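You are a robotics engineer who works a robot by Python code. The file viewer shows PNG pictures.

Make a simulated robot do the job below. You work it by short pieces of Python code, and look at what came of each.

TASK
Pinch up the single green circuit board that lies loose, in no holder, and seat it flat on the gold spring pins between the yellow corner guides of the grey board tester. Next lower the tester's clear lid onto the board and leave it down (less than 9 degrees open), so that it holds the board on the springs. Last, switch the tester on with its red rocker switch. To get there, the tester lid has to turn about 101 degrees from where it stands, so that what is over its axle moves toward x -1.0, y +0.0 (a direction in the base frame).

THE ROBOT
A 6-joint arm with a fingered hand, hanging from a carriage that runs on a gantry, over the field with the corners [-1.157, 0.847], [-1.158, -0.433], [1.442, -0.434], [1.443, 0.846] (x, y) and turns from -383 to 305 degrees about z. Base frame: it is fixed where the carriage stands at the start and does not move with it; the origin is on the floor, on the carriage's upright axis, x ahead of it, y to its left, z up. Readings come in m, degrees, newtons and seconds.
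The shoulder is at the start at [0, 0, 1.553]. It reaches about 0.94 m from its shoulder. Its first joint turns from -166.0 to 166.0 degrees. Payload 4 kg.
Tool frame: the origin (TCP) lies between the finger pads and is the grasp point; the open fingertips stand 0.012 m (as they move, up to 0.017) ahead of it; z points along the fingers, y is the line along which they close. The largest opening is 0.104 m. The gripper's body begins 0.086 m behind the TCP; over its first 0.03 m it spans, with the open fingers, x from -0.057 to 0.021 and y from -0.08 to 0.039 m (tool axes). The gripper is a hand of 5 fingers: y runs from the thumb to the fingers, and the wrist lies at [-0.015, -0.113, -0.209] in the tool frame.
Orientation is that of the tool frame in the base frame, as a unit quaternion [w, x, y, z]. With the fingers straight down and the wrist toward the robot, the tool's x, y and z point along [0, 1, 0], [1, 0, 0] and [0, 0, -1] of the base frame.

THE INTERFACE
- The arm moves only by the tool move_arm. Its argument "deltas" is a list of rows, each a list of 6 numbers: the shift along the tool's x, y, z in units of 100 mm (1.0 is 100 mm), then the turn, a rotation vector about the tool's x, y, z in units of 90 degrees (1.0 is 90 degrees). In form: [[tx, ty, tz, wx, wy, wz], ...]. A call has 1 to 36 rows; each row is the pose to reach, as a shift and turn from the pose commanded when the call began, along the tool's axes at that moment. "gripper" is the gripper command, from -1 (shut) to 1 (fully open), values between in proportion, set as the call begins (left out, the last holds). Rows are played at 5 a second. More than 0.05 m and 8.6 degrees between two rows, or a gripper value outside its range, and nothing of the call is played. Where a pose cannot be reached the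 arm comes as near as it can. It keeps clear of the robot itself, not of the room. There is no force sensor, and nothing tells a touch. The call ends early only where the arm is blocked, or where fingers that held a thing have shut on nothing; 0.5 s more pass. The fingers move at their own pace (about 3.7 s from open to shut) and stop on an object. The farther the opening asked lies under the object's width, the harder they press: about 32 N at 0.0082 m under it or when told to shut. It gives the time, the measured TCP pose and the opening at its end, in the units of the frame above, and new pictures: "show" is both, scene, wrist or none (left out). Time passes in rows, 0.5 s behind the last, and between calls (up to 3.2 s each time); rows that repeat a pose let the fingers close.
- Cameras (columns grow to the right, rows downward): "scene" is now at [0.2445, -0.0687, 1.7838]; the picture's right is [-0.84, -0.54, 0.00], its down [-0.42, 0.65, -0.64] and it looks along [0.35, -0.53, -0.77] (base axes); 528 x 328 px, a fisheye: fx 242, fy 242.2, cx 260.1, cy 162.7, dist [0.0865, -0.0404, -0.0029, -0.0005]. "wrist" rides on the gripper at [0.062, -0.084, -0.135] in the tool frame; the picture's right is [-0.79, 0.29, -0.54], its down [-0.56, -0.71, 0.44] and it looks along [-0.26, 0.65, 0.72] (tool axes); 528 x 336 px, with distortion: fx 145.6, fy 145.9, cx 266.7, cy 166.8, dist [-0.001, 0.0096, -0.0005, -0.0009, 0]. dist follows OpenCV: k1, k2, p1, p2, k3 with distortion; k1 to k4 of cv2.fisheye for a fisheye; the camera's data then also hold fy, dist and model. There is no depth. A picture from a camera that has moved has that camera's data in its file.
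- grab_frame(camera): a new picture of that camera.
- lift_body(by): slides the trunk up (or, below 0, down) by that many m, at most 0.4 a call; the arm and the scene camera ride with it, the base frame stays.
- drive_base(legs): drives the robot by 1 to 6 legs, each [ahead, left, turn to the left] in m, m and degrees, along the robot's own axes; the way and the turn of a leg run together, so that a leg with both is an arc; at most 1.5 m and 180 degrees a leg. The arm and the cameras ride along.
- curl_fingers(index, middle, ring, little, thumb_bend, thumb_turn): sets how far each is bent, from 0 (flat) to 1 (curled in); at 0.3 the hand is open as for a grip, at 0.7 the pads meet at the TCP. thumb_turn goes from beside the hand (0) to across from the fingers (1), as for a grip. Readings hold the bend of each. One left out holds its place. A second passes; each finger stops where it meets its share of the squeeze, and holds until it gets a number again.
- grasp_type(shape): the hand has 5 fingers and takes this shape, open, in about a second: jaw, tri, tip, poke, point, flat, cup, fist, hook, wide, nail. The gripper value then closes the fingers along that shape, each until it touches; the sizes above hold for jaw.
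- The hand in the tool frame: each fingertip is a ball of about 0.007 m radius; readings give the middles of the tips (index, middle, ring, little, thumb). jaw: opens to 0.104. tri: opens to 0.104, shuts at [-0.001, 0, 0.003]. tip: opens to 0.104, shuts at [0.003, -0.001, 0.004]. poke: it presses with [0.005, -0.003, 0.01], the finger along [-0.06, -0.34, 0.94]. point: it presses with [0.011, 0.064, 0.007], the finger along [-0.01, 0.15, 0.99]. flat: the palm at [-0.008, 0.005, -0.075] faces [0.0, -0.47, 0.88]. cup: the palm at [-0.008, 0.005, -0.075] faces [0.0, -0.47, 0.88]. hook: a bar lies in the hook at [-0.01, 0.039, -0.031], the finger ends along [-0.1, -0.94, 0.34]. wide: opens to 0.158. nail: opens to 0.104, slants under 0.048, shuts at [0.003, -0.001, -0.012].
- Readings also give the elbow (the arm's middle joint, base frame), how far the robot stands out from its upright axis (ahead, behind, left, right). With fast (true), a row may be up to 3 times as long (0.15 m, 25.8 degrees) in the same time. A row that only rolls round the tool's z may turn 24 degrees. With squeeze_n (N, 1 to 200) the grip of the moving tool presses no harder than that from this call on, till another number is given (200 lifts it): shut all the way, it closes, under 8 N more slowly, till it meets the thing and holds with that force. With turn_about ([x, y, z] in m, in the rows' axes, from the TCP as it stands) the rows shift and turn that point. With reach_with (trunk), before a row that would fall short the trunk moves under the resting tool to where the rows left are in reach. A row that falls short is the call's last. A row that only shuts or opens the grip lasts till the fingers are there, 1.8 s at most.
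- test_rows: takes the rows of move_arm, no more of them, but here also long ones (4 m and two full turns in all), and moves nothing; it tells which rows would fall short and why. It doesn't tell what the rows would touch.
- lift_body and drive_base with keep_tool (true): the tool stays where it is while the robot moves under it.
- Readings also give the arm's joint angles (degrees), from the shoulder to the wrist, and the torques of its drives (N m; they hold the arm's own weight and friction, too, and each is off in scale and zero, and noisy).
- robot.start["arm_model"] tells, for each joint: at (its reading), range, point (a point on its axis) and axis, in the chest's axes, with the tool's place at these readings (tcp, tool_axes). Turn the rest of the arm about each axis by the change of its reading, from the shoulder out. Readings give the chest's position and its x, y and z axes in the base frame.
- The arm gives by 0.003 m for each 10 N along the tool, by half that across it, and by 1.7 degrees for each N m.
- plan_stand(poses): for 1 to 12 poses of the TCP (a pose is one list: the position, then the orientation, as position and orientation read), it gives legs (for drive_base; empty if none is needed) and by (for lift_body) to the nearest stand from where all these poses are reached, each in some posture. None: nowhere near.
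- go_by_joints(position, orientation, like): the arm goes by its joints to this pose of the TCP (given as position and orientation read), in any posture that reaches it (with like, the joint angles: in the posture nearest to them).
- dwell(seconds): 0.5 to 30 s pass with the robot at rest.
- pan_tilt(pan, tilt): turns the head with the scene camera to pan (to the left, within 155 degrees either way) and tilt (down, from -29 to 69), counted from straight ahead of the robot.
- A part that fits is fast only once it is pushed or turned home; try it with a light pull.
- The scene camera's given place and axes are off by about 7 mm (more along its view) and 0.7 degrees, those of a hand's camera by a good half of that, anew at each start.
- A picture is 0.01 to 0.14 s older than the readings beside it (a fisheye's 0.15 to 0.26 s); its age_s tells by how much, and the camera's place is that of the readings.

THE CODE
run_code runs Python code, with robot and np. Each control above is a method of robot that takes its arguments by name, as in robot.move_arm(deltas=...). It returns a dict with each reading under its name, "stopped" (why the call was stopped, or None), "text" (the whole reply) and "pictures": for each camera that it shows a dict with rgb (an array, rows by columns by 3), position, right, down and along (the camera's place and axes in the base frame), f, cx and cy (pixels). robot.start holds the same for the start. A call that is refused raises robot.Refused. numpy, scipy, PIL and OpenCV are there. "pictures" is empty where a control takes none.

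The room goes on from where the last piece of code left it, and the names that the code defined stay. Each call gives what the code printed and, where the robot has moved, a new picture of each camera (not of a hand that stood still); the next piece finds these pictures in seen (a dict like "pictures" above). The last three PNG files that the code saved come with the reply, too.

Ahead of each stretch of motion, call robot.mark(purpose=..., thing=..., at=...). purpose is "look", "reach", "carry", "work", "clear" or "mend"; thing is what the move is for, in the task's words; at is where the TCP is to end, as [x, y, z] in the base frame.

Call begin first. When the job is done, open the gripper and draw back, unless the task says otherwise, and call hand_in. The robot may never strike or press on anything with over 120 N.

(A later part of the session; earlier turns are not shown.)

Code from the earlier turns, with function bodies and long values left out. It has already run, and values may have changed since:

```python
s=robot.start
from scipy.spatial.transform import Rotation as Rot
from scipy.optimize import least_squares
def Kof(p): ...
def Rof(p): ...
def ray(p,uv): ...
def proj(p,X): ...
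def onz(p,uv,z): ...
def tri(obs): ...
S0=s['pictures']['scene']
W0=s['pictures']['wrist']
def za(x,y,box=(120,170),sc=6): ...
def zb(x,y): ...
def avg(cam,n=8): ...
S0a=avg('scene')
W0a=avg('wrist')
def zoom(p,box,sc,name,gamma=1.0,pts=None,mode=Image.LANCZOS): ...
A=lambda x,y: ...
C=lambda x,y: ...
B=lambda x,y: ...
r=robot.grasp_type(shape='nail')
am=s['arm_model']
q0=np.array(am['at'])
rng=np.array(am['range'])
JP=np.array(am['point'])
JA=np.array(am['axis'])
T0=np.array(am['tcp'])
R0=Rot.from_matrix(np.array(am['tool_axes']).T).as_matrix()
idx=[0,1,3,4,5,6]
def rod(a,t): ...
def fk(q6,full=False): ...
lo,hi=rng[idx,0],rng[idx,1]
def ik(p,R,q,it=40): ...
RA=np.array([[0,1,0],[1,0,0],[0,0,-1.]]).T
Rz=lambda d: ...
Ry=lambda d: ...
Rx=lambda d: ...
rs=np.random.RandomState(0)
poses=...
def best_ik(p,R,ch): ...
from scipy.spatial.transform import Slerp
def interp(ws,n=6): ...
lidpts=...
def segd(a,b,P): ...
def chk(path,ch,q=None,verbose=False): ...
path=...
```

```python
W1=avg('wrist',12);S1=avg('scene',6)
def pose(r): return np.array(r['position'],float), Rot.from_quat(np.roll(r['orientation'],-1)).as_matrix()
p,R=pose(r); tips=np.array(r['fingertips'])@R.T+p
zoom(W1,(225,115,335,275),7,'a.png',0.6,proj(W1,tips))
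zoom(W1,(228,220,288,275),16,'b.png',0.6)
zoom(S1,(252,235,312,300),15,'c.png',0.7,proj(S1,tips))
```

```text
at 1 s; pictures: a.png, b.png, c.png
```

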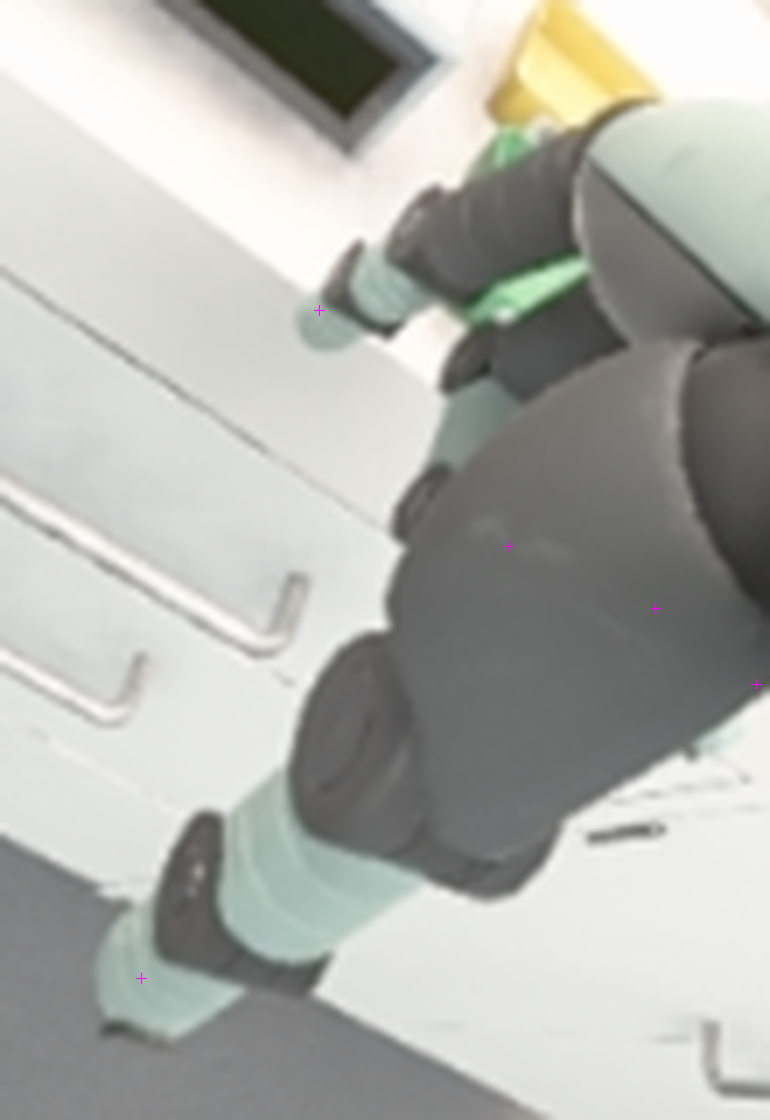

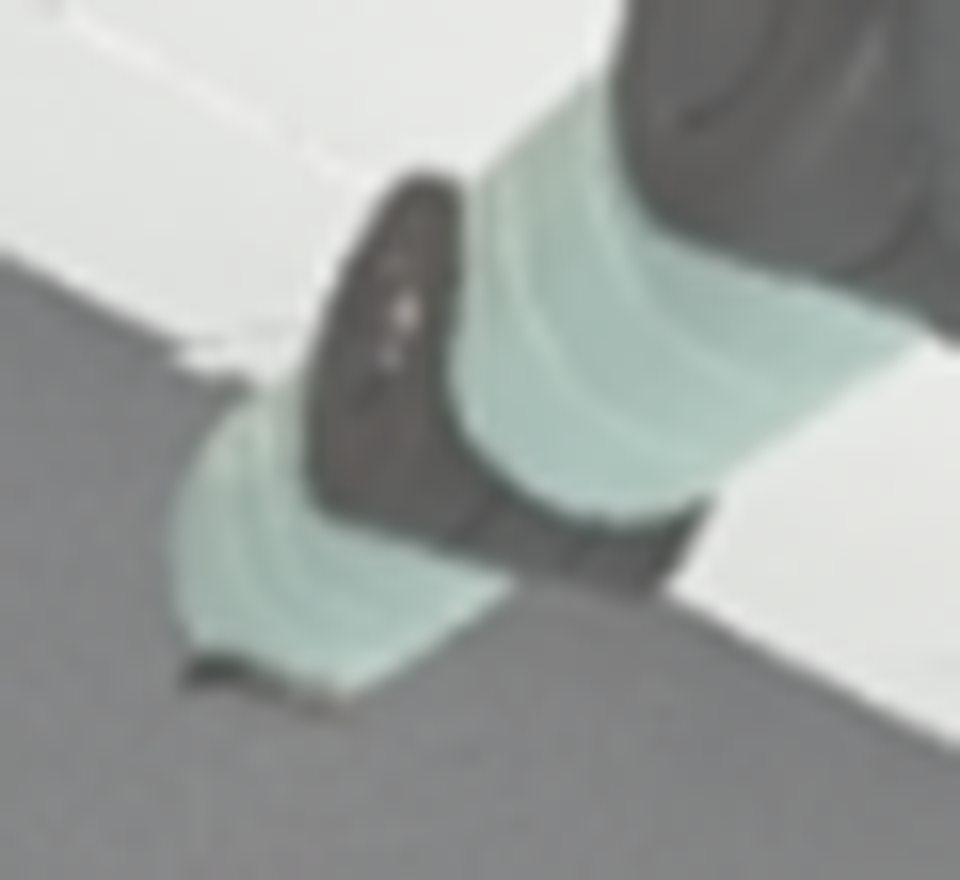

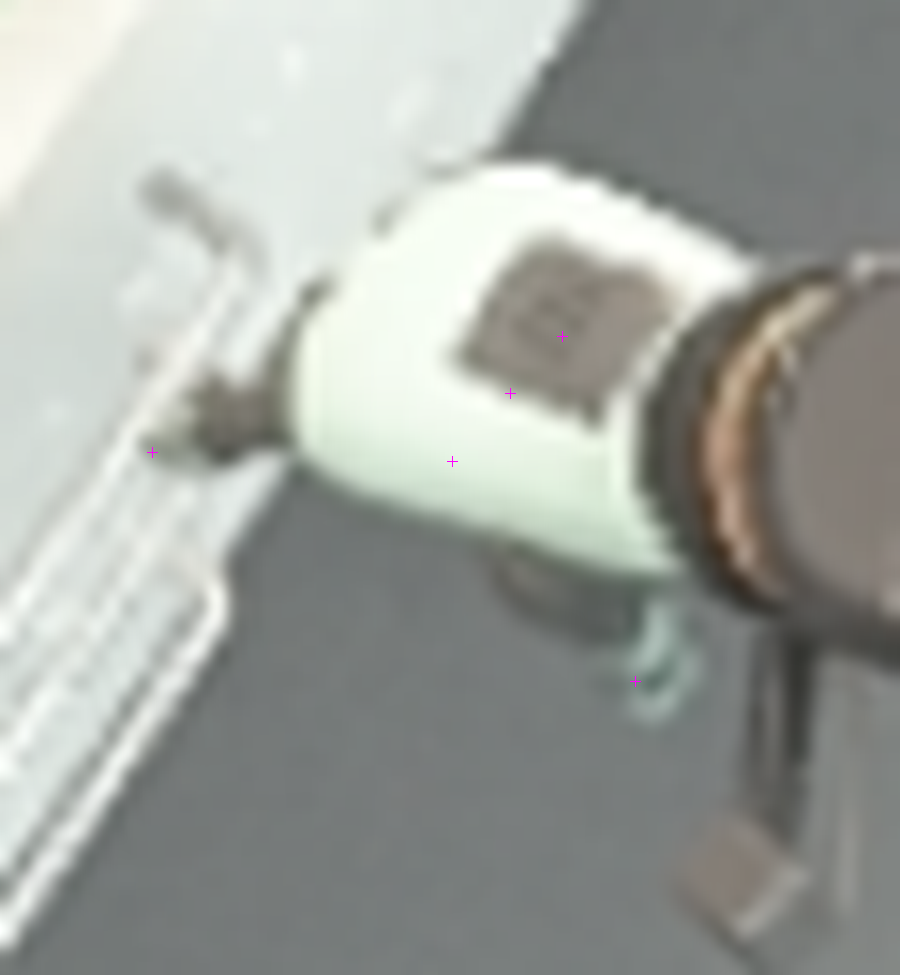

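```python
YB=-94
path=interp([([0.455,-0.04,1.0],Rz(-45)@RA),([0.46,-0.04,0.91],Rz(-45)@RA),([0.44,-0.02,0.91],Rz(-45)@RA),([0.485,-0.054,0.94],Rz(YB-3)@RA),([0.485,-0.054,0.895],Rz(YB-3)@RA),([0.485,-0.054,1.0],Rz(YB)@RA),([0.618,-0.198,1.005],Rz(YB)@RA),([0.618,-0.198,0.965],Rz(YB)@RA),([0.618,-0.198,1.04],Rz(YB)@RA)],4)
for cz in (1.6,1.64):
 for cy in (0.2,0.24,0.28):
  for cx in (0.25,0.3,0.35,0.4):
    print(cx,cy,cz,chk(path,np.array([cx,cy,cz])))
c=np.array([[0.004+a*0.022,b*0.022,-0.007] for a,b in((1,1),(1,-1),(-1,-1),(-1,1))])@R.T+p
zoom(W1,(225,115,335,275),5,'a.png',0.6,proj(W1,c))
print('knob',tri([(S0,za(368,836)),(W0,zb(25,130))]))
print([onz(S0,(28,265),z) for z in (1.1,1.2,1.3)],[onz(S0,(20,303),z) for z in (1.2,1.3,1.4)])
```

```text
0.25 0.2 1.6 margin 0 sv 0.046 lid 0.140 err 0.0183 jump 25
0.3 0.2 1.6 margin 2 sv 0.045 lid 0.140 err 0.0000 jump 28
0.35 0.2 1.6 margin 11 sv 0.042 lid 0.140 err 0.0000 jump 33
0.4 0.2 1.6 None
0.25 0.24 1.6 margin 6 sv 0.053 lid 0.140 err 0.0000 jump 23
0.3 0.24 1.6 margin 12 sv 0.053 lid 0.140 err 0.0000 jump 25
0.35 0.24 1.6 margin 20 sv 0.056 lid 0.140 err 0.0000 jump 27
0.4 0.24 1.6 margin 2 sv 0.048 lid 0.140 err 0.0000 jump 29
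0.25 0.28 1.6 margin 15 sv 0.059 lid 0.140 err 0.0000 jump 21
0.3 0.28 1.6 margin 21 sv 0.060 lid 0.140 err 0.0000 jump 23
0.35 0.28 1.6 margin 21 sv 0.058 lid 0.140 err 0.0000 jump 25
0.4 0.28 1.6 margin 7 sv 0.052 lid 0.140 err 0.0000 jump 26
0.25 0.2 1.64 margin 9 sv 0.056 lid 0.140 err 0.0000 jump 22
0.3 0.2 1.64 margin 14 sv 0.051 lid 0.140 err 0.0000 jump 25
0.35 0.2 1.64 margin 23 sv 0.046 lid 0.140 err 0.0000 jump 29
0.4 0.2 1.64 margin 10 sv 0.041 lid 0.140 err 0.0000 jump 32
0.25 0.24 1.64 margin 18 sv 0.059 lid 0.140 err 0.0000 jump 20
0.3 0.24 1.64 margin 24 sv 0.064 lid 0.140 err 0.0000 jump 22
0.35 0.24 1.64 margin 31 sv 0.061 lid 0.140 err 0.0000 jump 24
0.4 0.24 1.64 margin 15 sv 0.057 lid 0.140 err 0.0000 jump 26
0.25 0.28 1.64 margin 13 sv 0.010 lid 0.140 err 0.0000 jump 19
0.3 0.28 1.64 margin 32 sv 0.071 lid 0.140 err 0.0000 jump 20
0.35 0.28 1.64 margin 32 sv 0.071 lid 0.140 err 0.0000 jump 21
0.4 0.28 1.64 margin 19 sv 0.064 lid 0.140 err 0.0000 jump 22
knob (array([0.5073, 0.0123, 0.9307]), [array([-0. , -0.4]), array([-1.1, -0.4])])
[array([0.9949, 0.3157, 1.1   ]), array([0.8851, 0.2595, 1.2   ]), array([0.7754, 0.2033, 1.3   ])] [array([0.8109, 0.3667, 1.2   ]), array([0.7139, 0.2921, 1.3   ]), array([0.6168, 0.2175, 1.4   ])]
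at 1 s; pictures: a.png
```

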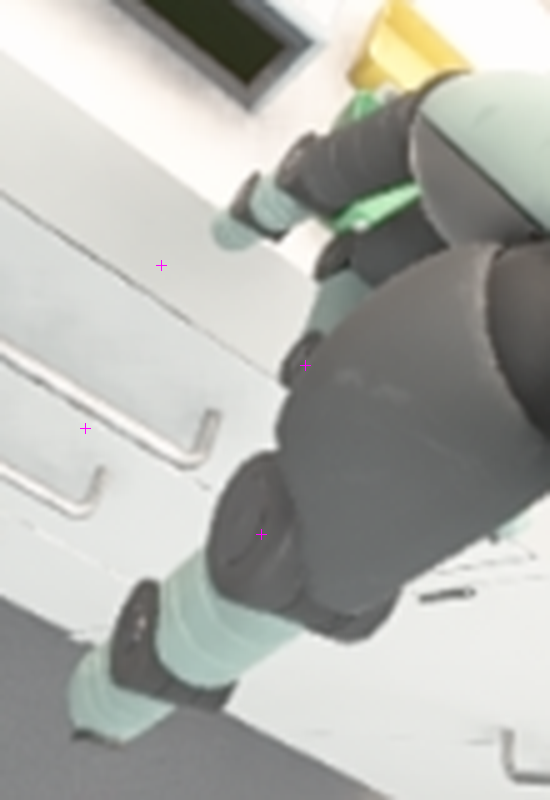

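```python
robot.mark(purpose='reach',thing='loose green circuit board',at=[0.46,-0.04,0.915])
r=robot.lift_body(by=0.088); print(r['position'],r['stopped'])
r=robot.drive_base(legs=[[0.242,0.348,-30]]); print(r['text'])
LOG=[dict(r=s,W=W0a,S=S0a)]
def snap(nw=8,ns=4):
    d=dict(r=r,W=avg('wrist',nw),S=avg('scene',ns)); LOG.append(d); return d['W'],d['S']
W,S=snap(); print({k:v for k,v in W.items() if k!='rgb'},{k:v for k,v in S.items() if k!='rgb'})
zoom(W,(100,0,400,240),4,'a.png',1.3); zoom(S,(120,150,360,328),5,'b.png',1.5)
```

```text
[0.3069, -0.2735, 1.0691] None
t: 5.2
position: [0.4496, -0.1227, 1.0686]
orientation: [0.0, 0.865, 0.501, -0.001]
opening: 0.1042
shape: nail
bend: [0.3, 0.93, 0.95, 0.96, 0.3, 0.98]
fingertips: [[0.0109, 0.0588, 0.0036], [-0.0107, -0.0032, -0.0475], [-0.0259, -0.0072, -0.0549], [-0.0426, -0.0103, -0.0621], [0.0003, -0.0596, 0.0018]]
joint angles: [69.0, 6.4, 0.0, 93.4, -82.1, -55.5, 16.2]
joint torques: [-0.32, 11.13, -0.07, 7.27, 0.18, 0.78, 0.16]
elbow: [0.3076, 0.1877, 1.2728]
trunk travel left (down, up): [-0.592, 0.006]
robot x, y, heading: [0.3195, 0.2653, -29.6]
stands out: [0.374, 0.094, 0.094, 0.357]
chest position: [0.3181, 0.2685, 1.6412]
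chest axes: [[0.8671, -0.4981, 0.0], [0.4981, 0.8671, 0.0], [0.0, 0.0, 1.0]]
head pan, tilt: [-57.0, 50.4]
{'position': array([ 0.4074, -0.0272,  1.2043]), 'right': array([-0.1445, -0.8277,  0.5421]), 'down': array([-0.8905, -0.1301, -0.4359]), 'along': array([ 0.4313, -0.5458, -0.7184]), 'f': 145.6, 'cx': 266.7, 'cy': 166.8, 'fy': 145.9, 'dist': array([-0.001 ,  0.0096, -0.0005, -0.0009,  0.    ]), 'model': 'radial', 'age_s': 0.076, 'sd': np.float64(3.6707535856242206)} {'position': array([0.4974, 0.0862, 1.8716]), 'right': array([-0.9985, -0.0544,  0.    ]), 'down': array([-0.0419,  0.7695, -0.6373]), 'along': array([ 0.0346, -0.6364, -0.7706]), 'f': 242.0, 'cx': 260.1, 'cy': 162.7, 'fy': 242.2, 'dist': array([ 0.0865, -0.0404, -0.0029, -0.0005]), 'model': 'fisheye', 'age_s': 0.188, 'sd': np.float64(0.5660270748585537)}
at 5 s; pictures: scene, wrist, a.png, b.png
```

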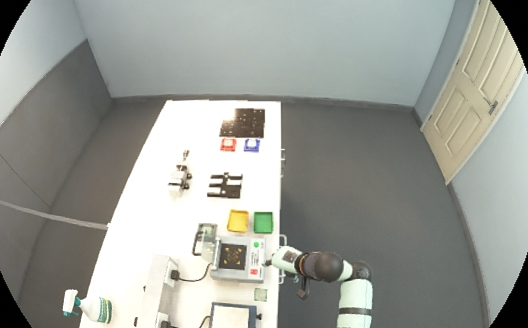

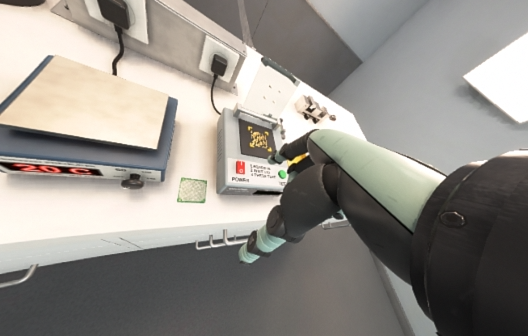

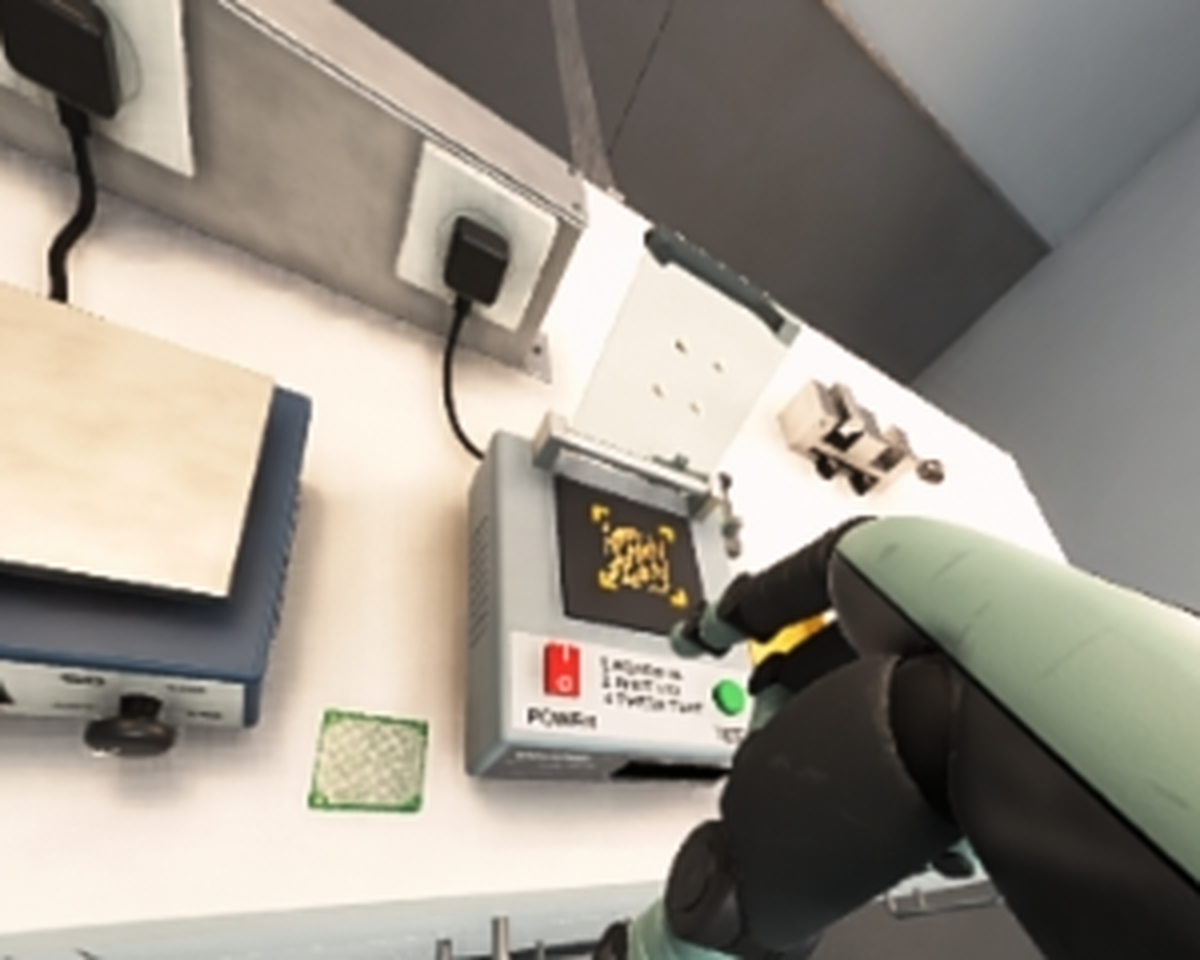

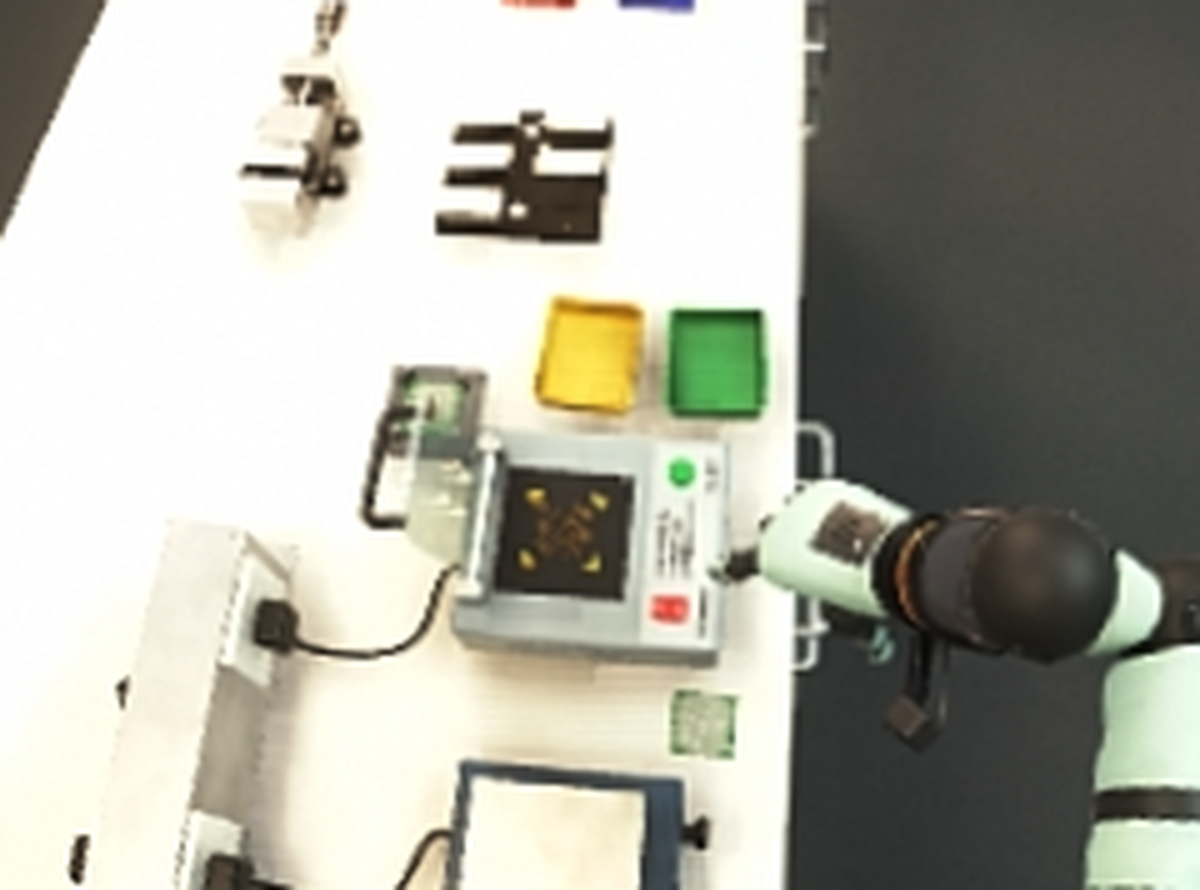

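```python
W1,S1=W,S
zoom(W,(170,150,290,210),10,'a.png',1.3); zoom(W,(220,50,310,170),9,'b.png',1.3); zoom(S,(185,220,285,310),11,'c.png',1.3)
```

```text
at 5 s; pictures: a.png, b.png, c.png
```

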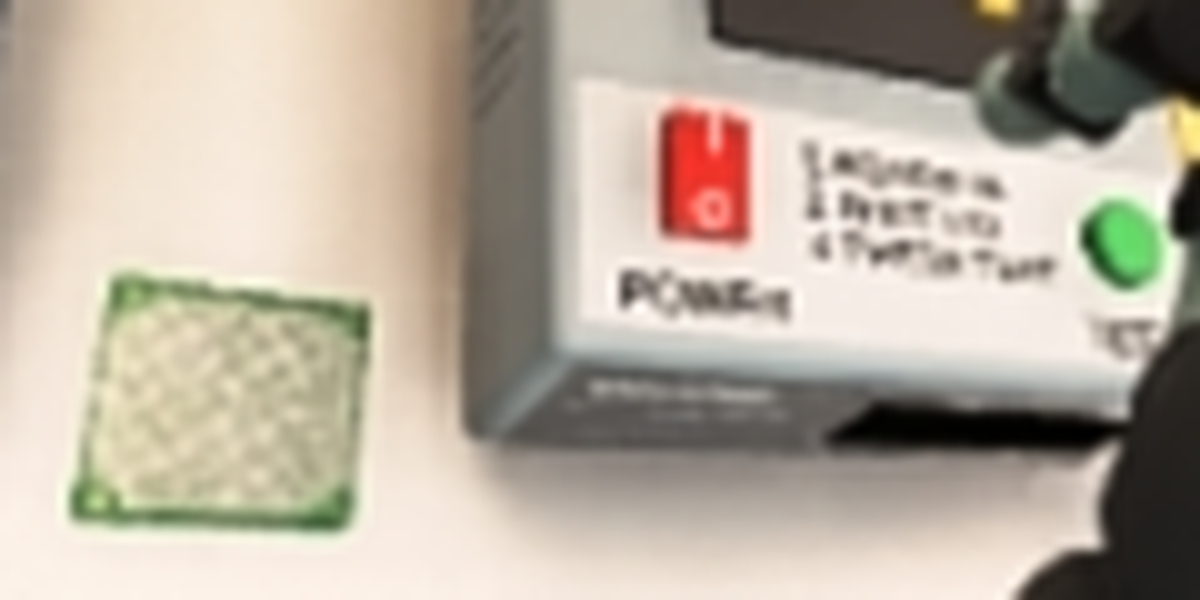

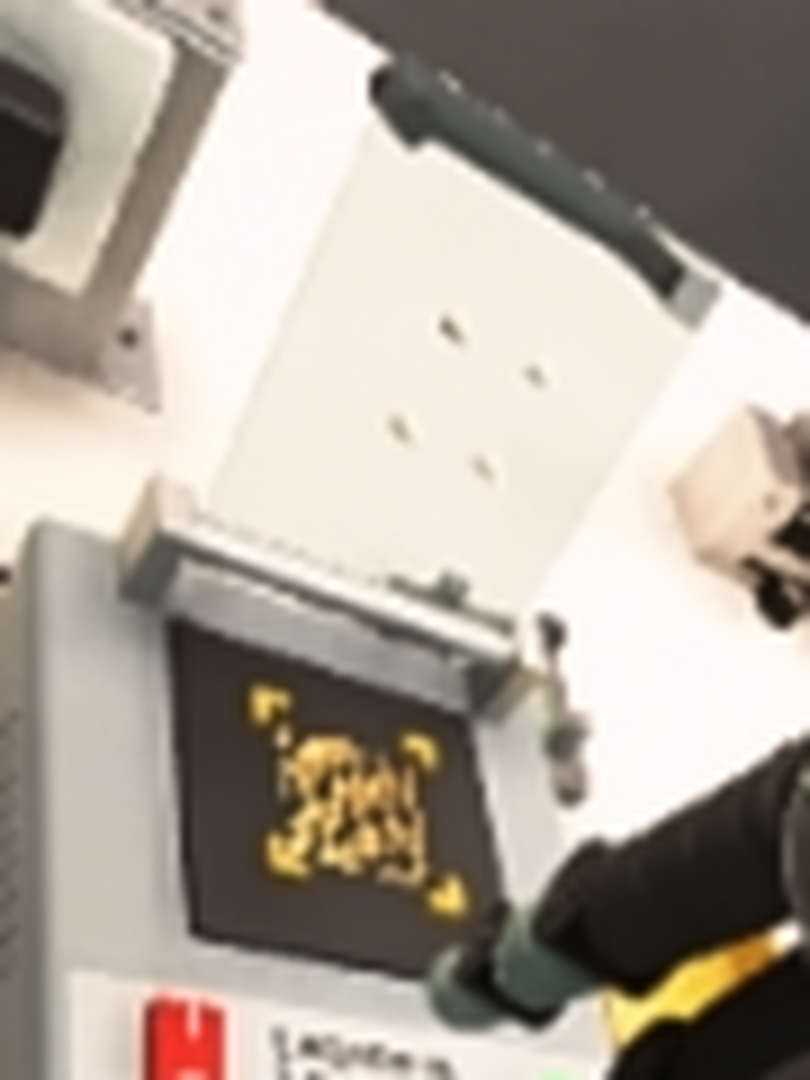

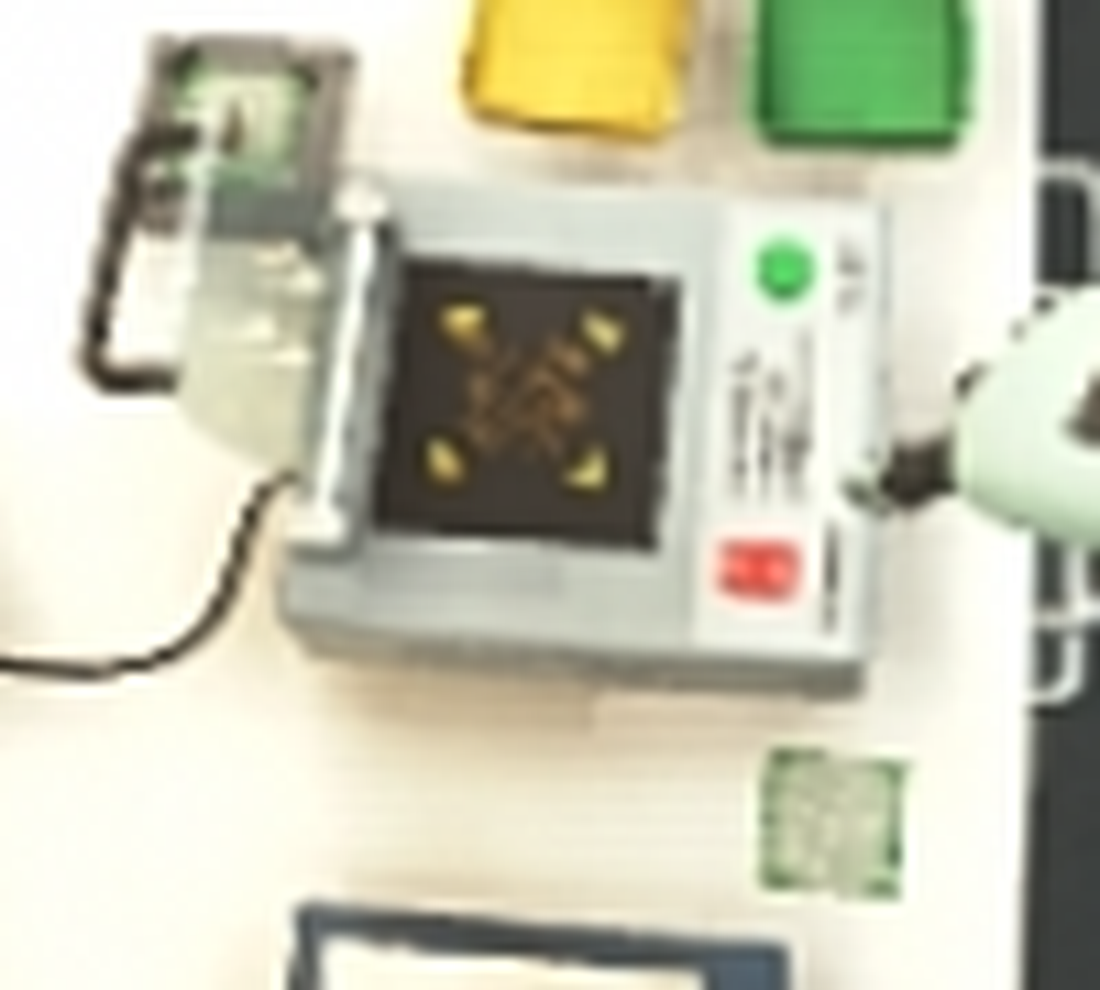

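```python
VIEWS={'W0':W0a,'S0':S0a,'W1':W1,'S1':S1}
OBS=[]  # view, name, uv, sigma
def add(view,box,sc,d,sig=0.4):
    for k,(x,y) in d.items(): OBS.append((view,k,za(x,y,box,sc),sig))
add('W0',(170,50),12,{'b1':(524,378),'b2':(371,460),'b3':(103,248),'b4':(292,177),'O':(891,236),'padFL':(995,207),'padBL':(1158,80)})
add('W0',(235,0),10,{'green':(506,1047),'padFR':(516,980),'padBR':(592,828),'hingeL':(347,432),'hingeR':(676,770),'pegLlow':(602,393),'pegLup':(682,272),'pegRup':(756,366),'pegRlow':(678,480),'mag':(948,312),
 'g1':(517,783),'g2':(473,852),'g3':(313,700),'g4':(370,645)},0.5)
add('S0',(145,190),9,{'b1':(474,826),'b2':(561,906),'b3':(480,993),'b4':(394,917),'green':(674,468),'padFL':(438,623),'padFR':(600,428),'padBL':(257,478),'padBR':(421,300),'hingeL':(205,462),'hingeR':(396,243),
 'pegLlow':(240,318),'pegLup':(207,277),'pegRup':(248,228),'pegRlow':(282,267),'g1':(421,371),'g2':(510,437),'g3':(429,535),'g4':(339,462),'handleL':(66,243),'handleR':(205,95)},0.4)
add('W1',(170,150),10,{'b1':(373,302),'b2':(352,531),'b3':(68,523),'b4':(111,272),'O':(712,209),'green':(1127,243)})
add('W1',(220,50),9,{'padFL':(192,938),'padBL':(169,616),'padBR':(470,716),'hingeL':(176,505),'pegLlow':(400,429),'pegLup':(452,328),'pegRup':(535,374),'pegRlow':(483,466),'mag':(695,300),'g1':(421,749),'g2':(449,895),'g3':(286,857),'g4':(268,703)},0.5)
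add('S1',(185,220),11,{'b1':(765,748),'b2':(909,759),'b3':(901,899),'b4':(757,890),'green':(786,269),'padFL':(657,551),'padFR':(683,277),'padBL':(370,530),'padBR':(406,257),'hingeL':(318,520),'hingeR':(362,201),
 'pegLlow':(283,355),'pegLup':(254,334),'pegRup':(270,257),'pegRlow':(297,280),'g1':(464,322),'g2':(602,331),'g3':(589,472),'g4':(443,461),'handleL':(94,372),'handleR':(132,147)},0.4)
TIPOBS=[] # tool-frame point, uv
def corr(p,x6,fs=0):
    q=dict(p);Rc=Rot.from_matrix(Rof(p)).as_matrix()
    q['position']=p['position']+Rc@x6[:3];Rn=Rc@Rot.from_rotvec(x6[3:]).as_matrix()
    q['right'],q['down'],q['along']=Rn.T;q['f']=p['f']*(1+fs);q['fy']=p['fy']*(1+fs);return q
p1,R1=pose(r); p0_,R0_=pose(s)
CAMT=(R1.T@(W1['position']-p1)+R0_.T@(W0a['position']-p0_))/2; CAMR=Rot.from_matrix(R1.T@Rof(W1)+R0_.T@Rof(W0a)).as_matrix() if False else Rot.from_matrix([R1.T@Rof(W1),R0_.T@Rof(W0a)]).mean().as_matrix()
WT=dict(W1);WT['position']=CAMT;WT['right'],WT['down'],WT['along']=CAMR.T
print(CAMT)
TIPOBS.append((np.array([0.0109,0.0588,0.0034]),za(470,987,(220,50),9),0.7))
TIPOBS.append((np.array([0,-0.0597,0.0022]),za(315,548,(228,220),16),0.9))
def ba(verbose=True,extra=None):
    global PT,CV,XW,WTc
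    names=sorted({o[1] for o in OBS if sum(k[1]==o[1] for k in OBS)>1}); vs=list(VIEWS)
    X0=np.array([tri([(VIEWS[v],uv) for v,k,uv,_ in OBS if k==n])[0] for n in names])
    byv={v:[(names.index(k),uv,sg) for vv,k,uv,sg in OBS if vv==v and k in names] for v in vs}
    def cams(x): return {v:corr(VIEWS[v],(x[:6] if v[0]=='W' else x[6:12])+x[14+6*i:20+6*i],x[12] if v[0]=='W' else x[13]) for i,v in enumerate(vs)}
    n0=14+6*len(vs)
    def f(x):
        X=x[n0:].reshape(-1,3);cs=cams(x);res=[]
        for v in vs:
            if not byv[v]: continue
            ii=[o[0] for o in byv[v]];uv=np.array([o[1] for o in byv[v]]);sg=np.array([o[2] for o in byv[v]])
            res.append(((proj(cs[v],X[ii])-uv)/sg[:,None]).ravel())
        wt=corr(WT,x[:6],x[12])
        for P,uv,sg in TIPOBS: res.append((proj(wt,P)-uv)/sg)
        res+= [x[:3]/0.003,x[3:6]/0.006,x[6:9]/0.006,x[9:12]/0.01,x[12:14]/0.004,(x[14:n0].reshape(-1,6)/np.array([.0005]*3+[.0012]*3)).ravel()]
        P=dict(zip(names,X))
        for grp in GROUPS:
            z=np.array([P[k][2] for k in grp if k in P]); 
            if len(z)>1: res.append((z-z.mean())/0.0002)
        return np.concatenate(res)
    o=least_squares(f,np.r_[np.zeros(n0),X0.ravel()],x_scale=0.001,loss='soft_l1',f_scale=1.5)
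    x=o.x;cov=np.linalg.inv(o.jac.T@o.jac);sd=np.sqrt(np.diag(cov))
    PT=dict(zip(names,x[n0:].reshape(-1,3)));CV=cams(x);XW=(x[:6],x[12]);WTc=corr(WT,*XW)
    print('cost',o.cost,len(o.fun)-len(x),'wrist',x[:6],sd[:6],'scene',x[6:12],'f',x[12:14])
    if verbose:
        for i,n in enumerate(names): print(n,PT[n],(sd[n0+3*i:n0+3*i+3]*1000).round(1),{v:tuple(np.round(proj(CV[v],PT[n])-uv,1).tolist()) for v,k,uv,_ in OBS if k==n and np.abs(proj(CV[v],PT[n])-uv).max()>0.6})
GROUPS=[['b1','b2','b3','b4'],['padFL','padFR','padBL','padBR'],['hingeL','hingeR'],['handleL','handleR'],['g1','g2','g3','g4'],['pegLlow','pegRlow'],['pegLup','pegRup']]
ba()
```

```text
[ 0.0613 -0.0835 -0.1353]
cost 24.19032777764669 119 wrist [-0.0012 -0.0013 -0.0019  0.0009 -0.0031 -0.0022] [0.001  0.0011 0.0016 0.0037 0.0047 0.0037] scene [-0.0007  0.0023  0.0019 -0.0011 -0.0081 -0.0012] f [-0.0001  0.0007]
O [ 0.5335 -0.1398  0.9679] [1.4 1.3 1.8] {}
b1 [ 0.5362 -0.0917  0.9   ] [1.3 1.5 1.9] {}
b2 [ 0.4877 -0.0898  0.9   ] [1.2 1.4 1.9] {}
b3 [ 0.4893 -0.0417  0.9   ] [1.3 1.5 1.9] {}
b4 [ 0.5379 -0.043   0.9   ] [1.4 1.6 1.9] {}
g1 [ 0.6503 -0.2182  0.9704] [1.6 1.6 1.9] {}
g2 [ 0.6009 -0.2186  0.9704] [1.5 1.5 1.9] {}
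g3 [ 0.6005 -0.1685  0.9704] [1.5 1.4 1.9] {}
g4 [ 0.6506 -0.1686  0.9704] [1.6 1.6 1.9] {}
green [ 0.539  -0.2469  0.9682] [1.4 1.4 2. ] {}
handleL [ 0.746  -0.1555  1.0742] [2.6 2.1 4.3] {}
handleR [ 0.748  -0.2334  1.0742] [2.6 2.3 4.3] {}
hingeL [ 0.6862 -0.1349  0.9904] [1.8 1.7 2.1] {'S1': (-0.1, 0.9)}
hingeR [ 0.6874 -0.2518  0.9903] [1.9 1.8 2.1] {'W0': (0.8, -0.3)}
mag [ 0.71   -0.2355  1.0873] [2.7 1.9 2.1] {}
padBL [ 0.6752 -0.1438  0.9657] [1.8 1.6 1.9] {}
padBR [ 0.6749 -0.2429  0.9657] [1.7 1.7 1.9] {'W0': (0.0, 0.8)}
padFL [ 0.5751 -0.1442  0.9656] [1.4 1.4 1.9] {}
padFR [ 0.5753 -0.243   0.9656] [1.6 1.5 1.9] {}
pegLlow [ 0.6955 -0.1806  1.0314] [1.9 1.6 2. ] {}
pegLup [ 0.7017 -0.1805  1.0567] [1.8 1.6 2. ] {}
pegRlow [ 0.6959 -0.207   1.0314] [1.8 1.6 2. ] {}
pegRup [ 0.7015 -0.2063  1.0567] [1.8 1.6 2. ] {}
at 5 s; pictures: none, as the robot has not moved
```

```python
from scipy.interpolate import PchipInterpolator
CMD=list(pose(r))
def mkpath(ws,step=0.025,rstep=6.5,ease=True):
    ws=[tuple(CMD)]+[(np.array(p,float),R) for p,R in ws]
    rv=np.array([Rot.from_matrix(R@CMD[1].T).as_rotvec() for p,R in ws]);ps=np.array([p for p,R in ws])
    d=[max(np.linalg.norm(ps[i+1]-ps[i])/step,np.degrees(Rot.from_matrix(ws[i+1][1]@ws[i][1].T).magnitude())/rstep,1e-3) for i in range(len(ws)-1)]
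    t=np.r_[0,np.cumsum(d)];n=max(1,int(np.ceil(t[-1]*(1.25 if ease else 1)-1e-6)))
    u=np.arange(1,n+1)/n
    if ease: u=u-0.25*np.sin(2*np.pi*u)/(2*np.pi)
    P=PchipInterpolator(t,ps)(u*t[-1]);V=PchipInterpolator(t,rv)(u*t[-1])
    return [(p,Rot.from_rotvec(v).as_matrix()@CMD[1]) for p,v in zip(P,V)]
def rows(path): return [list(CMD[1].T@(p-CMD[0])/0.1)+list(Rot.from_matrix(CMD[1].T@R).as_rotvec()/(np.pi/2)) for p,R in path]
def test(path): return robot.test_rows(deltas=rows(path))['text']
def play(path,**kw):
    global r,CMD
    r=robot.move_arm(deltas=rows(path),**kw); p,R=pose(r)
    if r['stopped']: print('STOPPED',r['text']); CMD=[p,R]
    else: CMD=[np.array(path[-1][0]),path[-1][1]]
    print('t',r['t'],'pos',p,'err mm',((p-path[-1][0])*1000).round(1),'deg',np.degrees(Rot.from_matrix(R@path[-1][1].T).as_rotvec()).round(2),'open',r['opening'])
    print(' q',r['joint angles'],'tq',r['joint torques']); print(' tips',r['fingertips'][0],r['fingertips'][4],'bend',r['bend'])
    return r
IT=np.array([0.0109,0.0588,0.0034])
Rd=Rz(-50)@Ry(-6)@RA
bc=np.mean([PT[k] for k in('b1','b2','b3','b4')],0)
pd=bc+[0,0,0.007+0.018]-Rd@IT
print(pd,'thumb',pd+Rd@np.array([0,-0.06,0.002]))
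path=mkpath([(pd+[-0.004,-0.004,0.07],Rz(-46)@Ry(-5)@RA),(pd,Rd)],0.025)
for p,R in path: print(p,p+R@IT,p+R@np.array([-0.05,0.035,-0.04]))
print(test(path))
```

```text
[ 0.4666 -0.0285  0.9222] thumb [0.4284 0.0171 0.914 ]
[ 0.4516 -0.1058  1.062 ] [ 0.5071 -0.1281  1.0594] [ 0.4539 -0.1663  1.1026]
[ 0.4537 -0.0881  1.0536] [ 0.5081 -0.1131  1.0519] [ 0.4526 -0.1484  1.0947]
[ 0.456  -0.0697  1.0424] [ 0.5091 -0.0975  1.0416] [ 0.4513 -0.1294  1.0841]
[ 0.4584 -0.0523  1.028 ] [ 0.5099 -0.0828  1.0283] [ 0.45   -0.1113  1.0702]
[ 0.4606 -0.0391  1.0111] [ 0.5107 -0.0719  1.0122] [ 0.449  -0.0972  1.0537]
[ 0.4625 -0.0326  0.993 ] [ 0.5113 -0.0673  0.9948] [ 0.4484 -0.0899  1.0359]
[ 0.464  -0.0307  0.9743] [ 0.5118 -0.0667  0.9764] [ 0.4481 -0.0873  1.0174]
[ 0.4652 -0.0294  0.9556] [ 0.5122 -0.0664  0.9581] [ 0.4479 -0.0856  0.9989]
[ 0.466  -0.0287  0.9384] [ 0.5125 -0.0664  0.941 ] [ 0.4479 -0.0845  0.9817]
[ 0.4666 -0.0285  0.9222] [ 0.5128 -0.0666  0.925 ] [ 0.448  -0.0841  0.9657]
every row is in reach
fingertips at the last pose, as now bent (base frame): [[0.512, -0.066, 0.926], [0.453, -0.028, 0.969], [0.439, -0.035, 0.977], [0.424, -0.043, 0.983], [0.429, 0.017, 0.915]]
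at 5 s; pictures: scene, wrist
```

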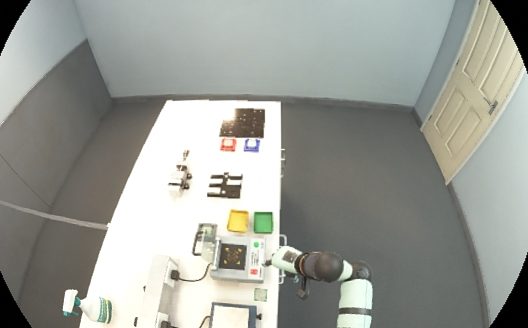

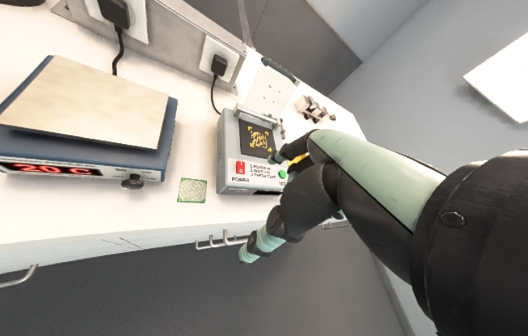

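```python
print('edge',onz(CV['W0'],B(0,412),0.8985),onz(CV['W1'],za(300,905,(100,0),4),0.8985))
play(path)
W2,S2=snap(12,4)
zoom(W2,(220,110,330,200),10,'a.png',1.0); zoom(W2,(180,0,440,280),4,'b.png',1.0); zoom(S2,(215,255,315,328),11,'c.png',1.3)
```

```text
edge [ 0.4466 -0.0571  0.8985] [ 0.4485 -0.0434  0.8985]
t 7.6 pos [ 0.4662 -0.0265  0.9227] err mm [-0.4  2.   0.5] deg [-0.16 -0.19  0.07] open 0.1042
 q [57.0, -17.2, 0.0, 85.3, -27.9, -28.3, -14.7] tq [-0.42, 2.52, 0.14, 8.05, -0.42, 0.87, 0.14]
 tips [0.0109, 0.0588, 0.0036] [0.0003, -0.0596, 0.0018] bend [0.3, 0.93, 0.95, 0.96, 0.3, 0.98]
at 8 s; pictures: scene, wrist, a.png, b.png, c.png
```

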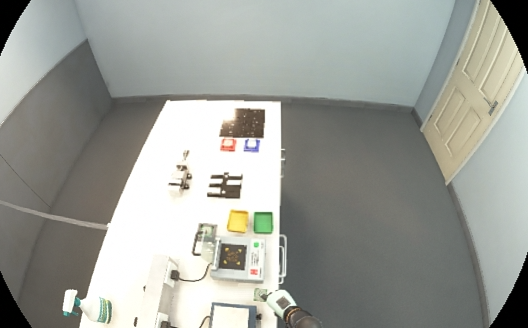

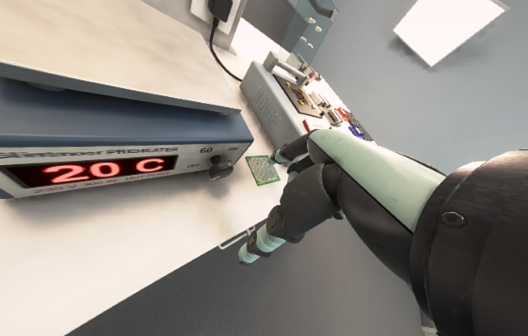

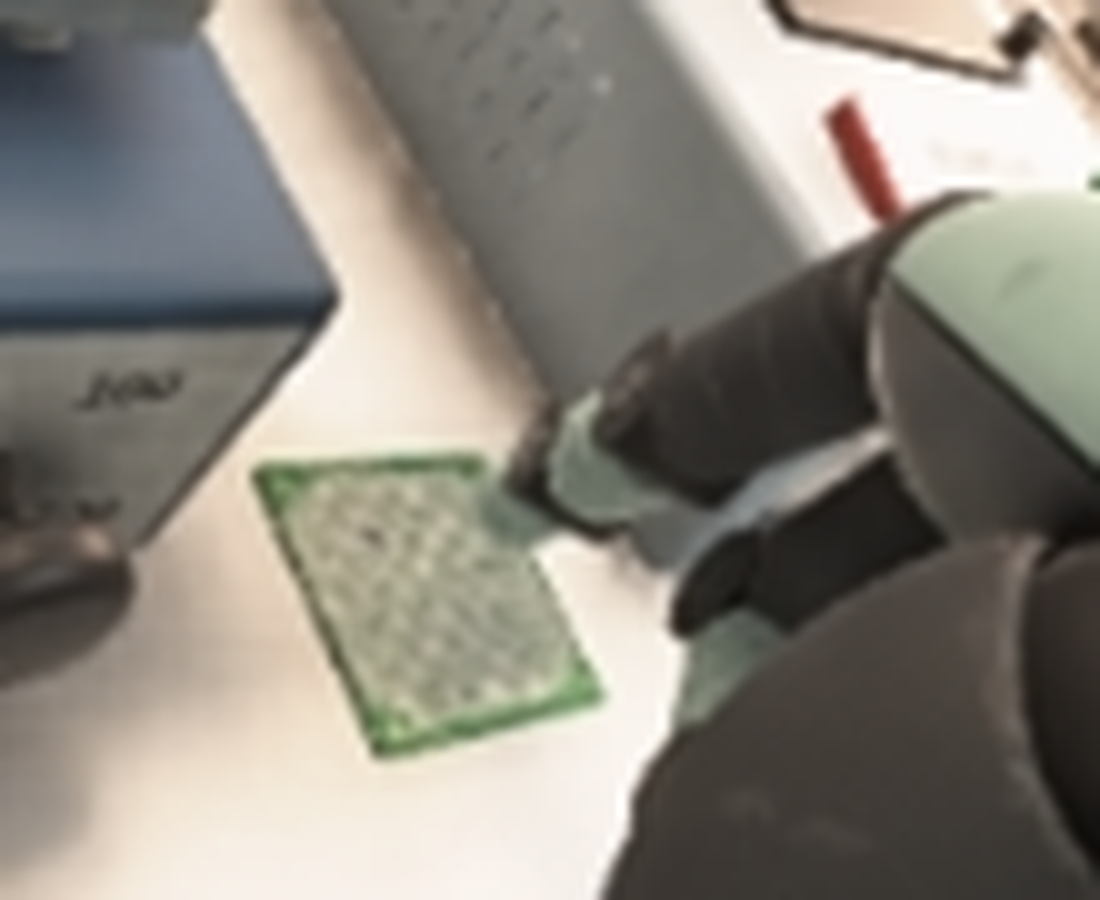

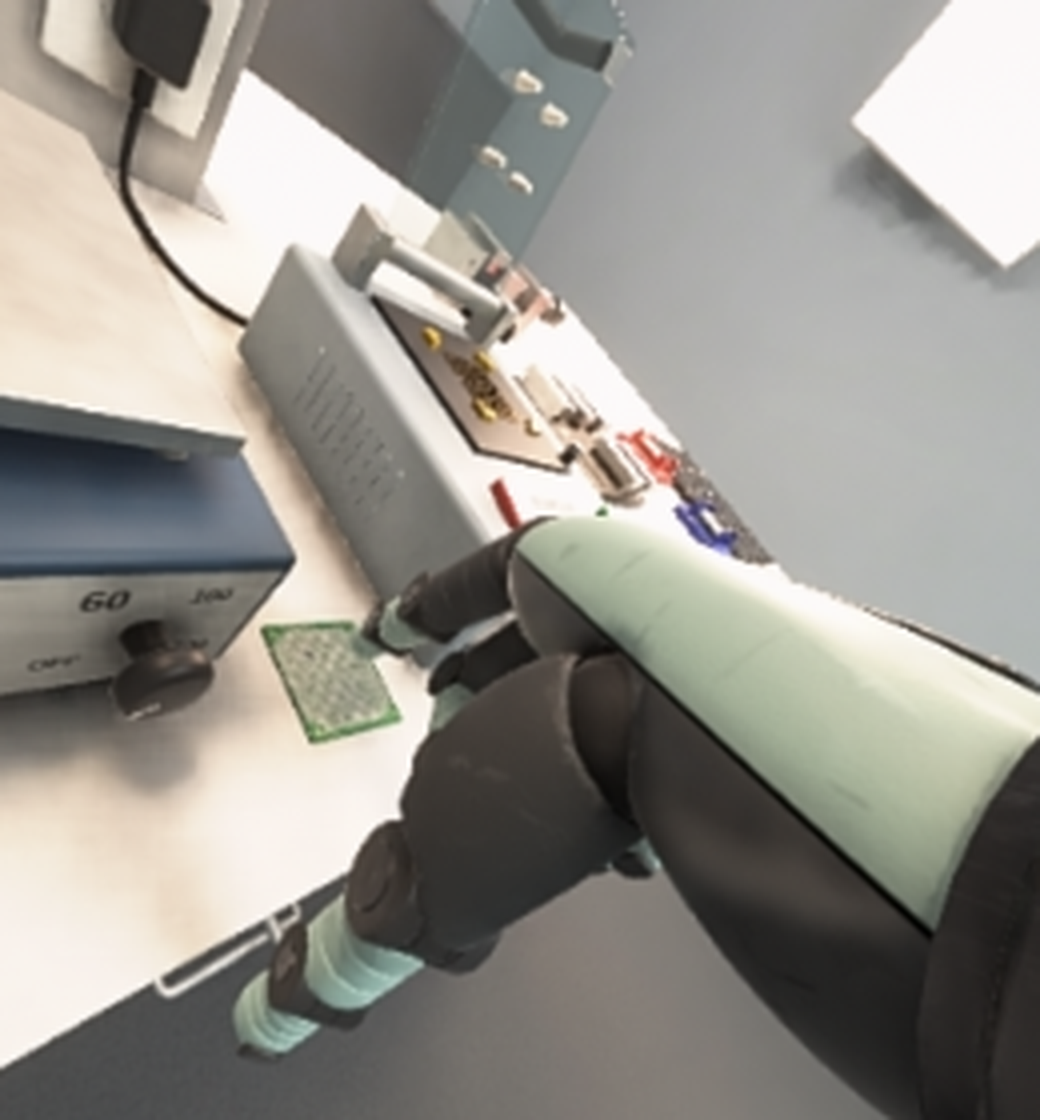

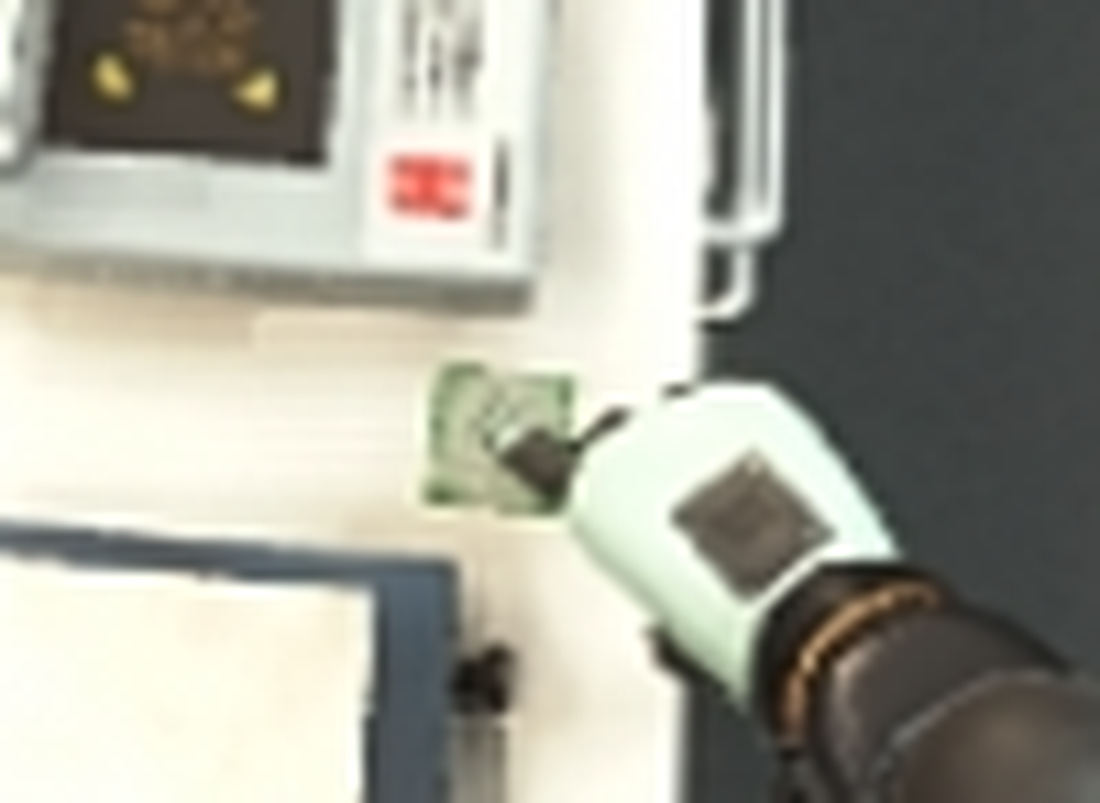

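```python
VIEWS['W2']=W2
add('W2',(220,110),10,{'b1':(481,453),'b2':(607,699),'b3':(376,760),'b4':(249,466),'padFL':(788,30),'padFR':(1022,80)},0.35)
add('W2',(180,0),4,{'pegLup':(527,82),'pegRup':(554,116),'pegLlow':(491,158),'pegRlow':(520,182)},0.7)
ba()
print('plate corner',tri([(CV['W2'],za(246,438,(180,0),4)),(CV['W1'],za(227,596,(100,0),4))]))
print('body corner',tri([(CV['W2'],za(295,560,(180,0),4)),(CV['W1'],za(262,675,(100,0),4))]))
print('knob',tri([(CV['W2'],za(163,683,(180,0),4)),(CV['W1'],za(130,737,(100,0),4))]))
zoom(W2,(250,0,350,135),8,'a.png',1.0,proj(CV['W2'],list(PT.values())))
```

```text
cost 30.958429698756294 139 wrist [-0.0014 -0.0014 -0.002   0.0001 -0.0015 -0.0034] [0.0009 0.0011 0.0016 0.0035 0.0037 0.0028] scene [-0.      0.0029  0.0039 -0.0011 -0.0088 -0.0018] f [-0.      0.0013]
O [ 0.5328 -0.1401  0.9686] [1.2 1.1 1.7] {}
b1 [ 0.5349 -0.0925  0.901 ] [0.9 1.2 1.6] {}
b2 [ 0.4871 -0.0906  0.901 ] [0.8 1.2 1.5] {}
b3 [ 0.4889 -0.0421  0.9009] [0.8 1.2 1.6] {}
b4 [ 0.5369 -0.044   0.901 ] [0.9 1.2 1.6] {}
g1 [ 0.6492 -0.2183  0.9713] [1.4 1.3 1.7] {}
g2 [ 0.6    -0.2187  0.9713] [1.3 1.3 1.7] {}
g3 [ 0.5996 -0.1688  0.9713] [1.2 1.2 1.7] {}
g4 [ 0.6495 -0.1688  0.9713] [1.3 1.3 1.7] {}
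green [ 0.5383 -0.247   0.9691] [1.3 1.2 1.8] {}
handleL [ 0.7446 -0.1557  1.0743] [2.4 1.9 4.2] {}
handleR [ 0.7467 -0.2334  1.0743] [2.4 2.1 4.2] {}
hingeL [ 0.6849 -0.1352  0.9911] [1.5 1.4 1.9] {'S1': (-0.1, 0.9)}
hingeR [ 0.6862 -0.2516  0.9911] [1.7 1.6 1.9] {'W0': (0.8, -0.2)}
mag [ 0.7086 -0.2352  1.0879] [2.5 1.6 1.9] {}
padBL [ 0.6744 -0.1441  0.966 ] [1.5 1.4 1.6] {}
padBR [ 0.6741 -0.2431  0.966 ] [1.5 1.5 1.6] {'W0': (-0.1, 1.0)}
padFL [ 0.5748 -0.1443  0.9659] [1.  1.2 1.6] {}
padFR [ 0.5757 -0.243   0.966 ] [1.1 1.3 1.6] {}
pegLlow [ 0.6935 -0.1808  1.0325] [1.4 1.3 1.8] {'S1': (0.6, 0.2)}
pegLup [ 0.6999 -0.1806  1.0578] [1.3 1.3 1.8] {}
pegRlow [ 0.6941 -0.207   1.0325] [1.4 1.3 1.8] {'W2': (-0.8, 0.1)}
pegRup [ 0.6996 -0.2063  1.0577] [1.4 1.3 1.8] {'W2': (-0.7, -0.1)}
plate corner (array([ 0.5491, -0.0042,  0.9721]), [array([0., 0.]), array([-0., -0.])])
body corner (array([ 0.526 , -0.0185,  0.9549]), [array([-0.2, -0.5]), array([0. , 0.3])])
knob (array([0.5074, 0.0181, 0.9302]), [array([-0. , -0.1]), array([-0. ,  0.1])])
at 8 s; pictures: a.png
```

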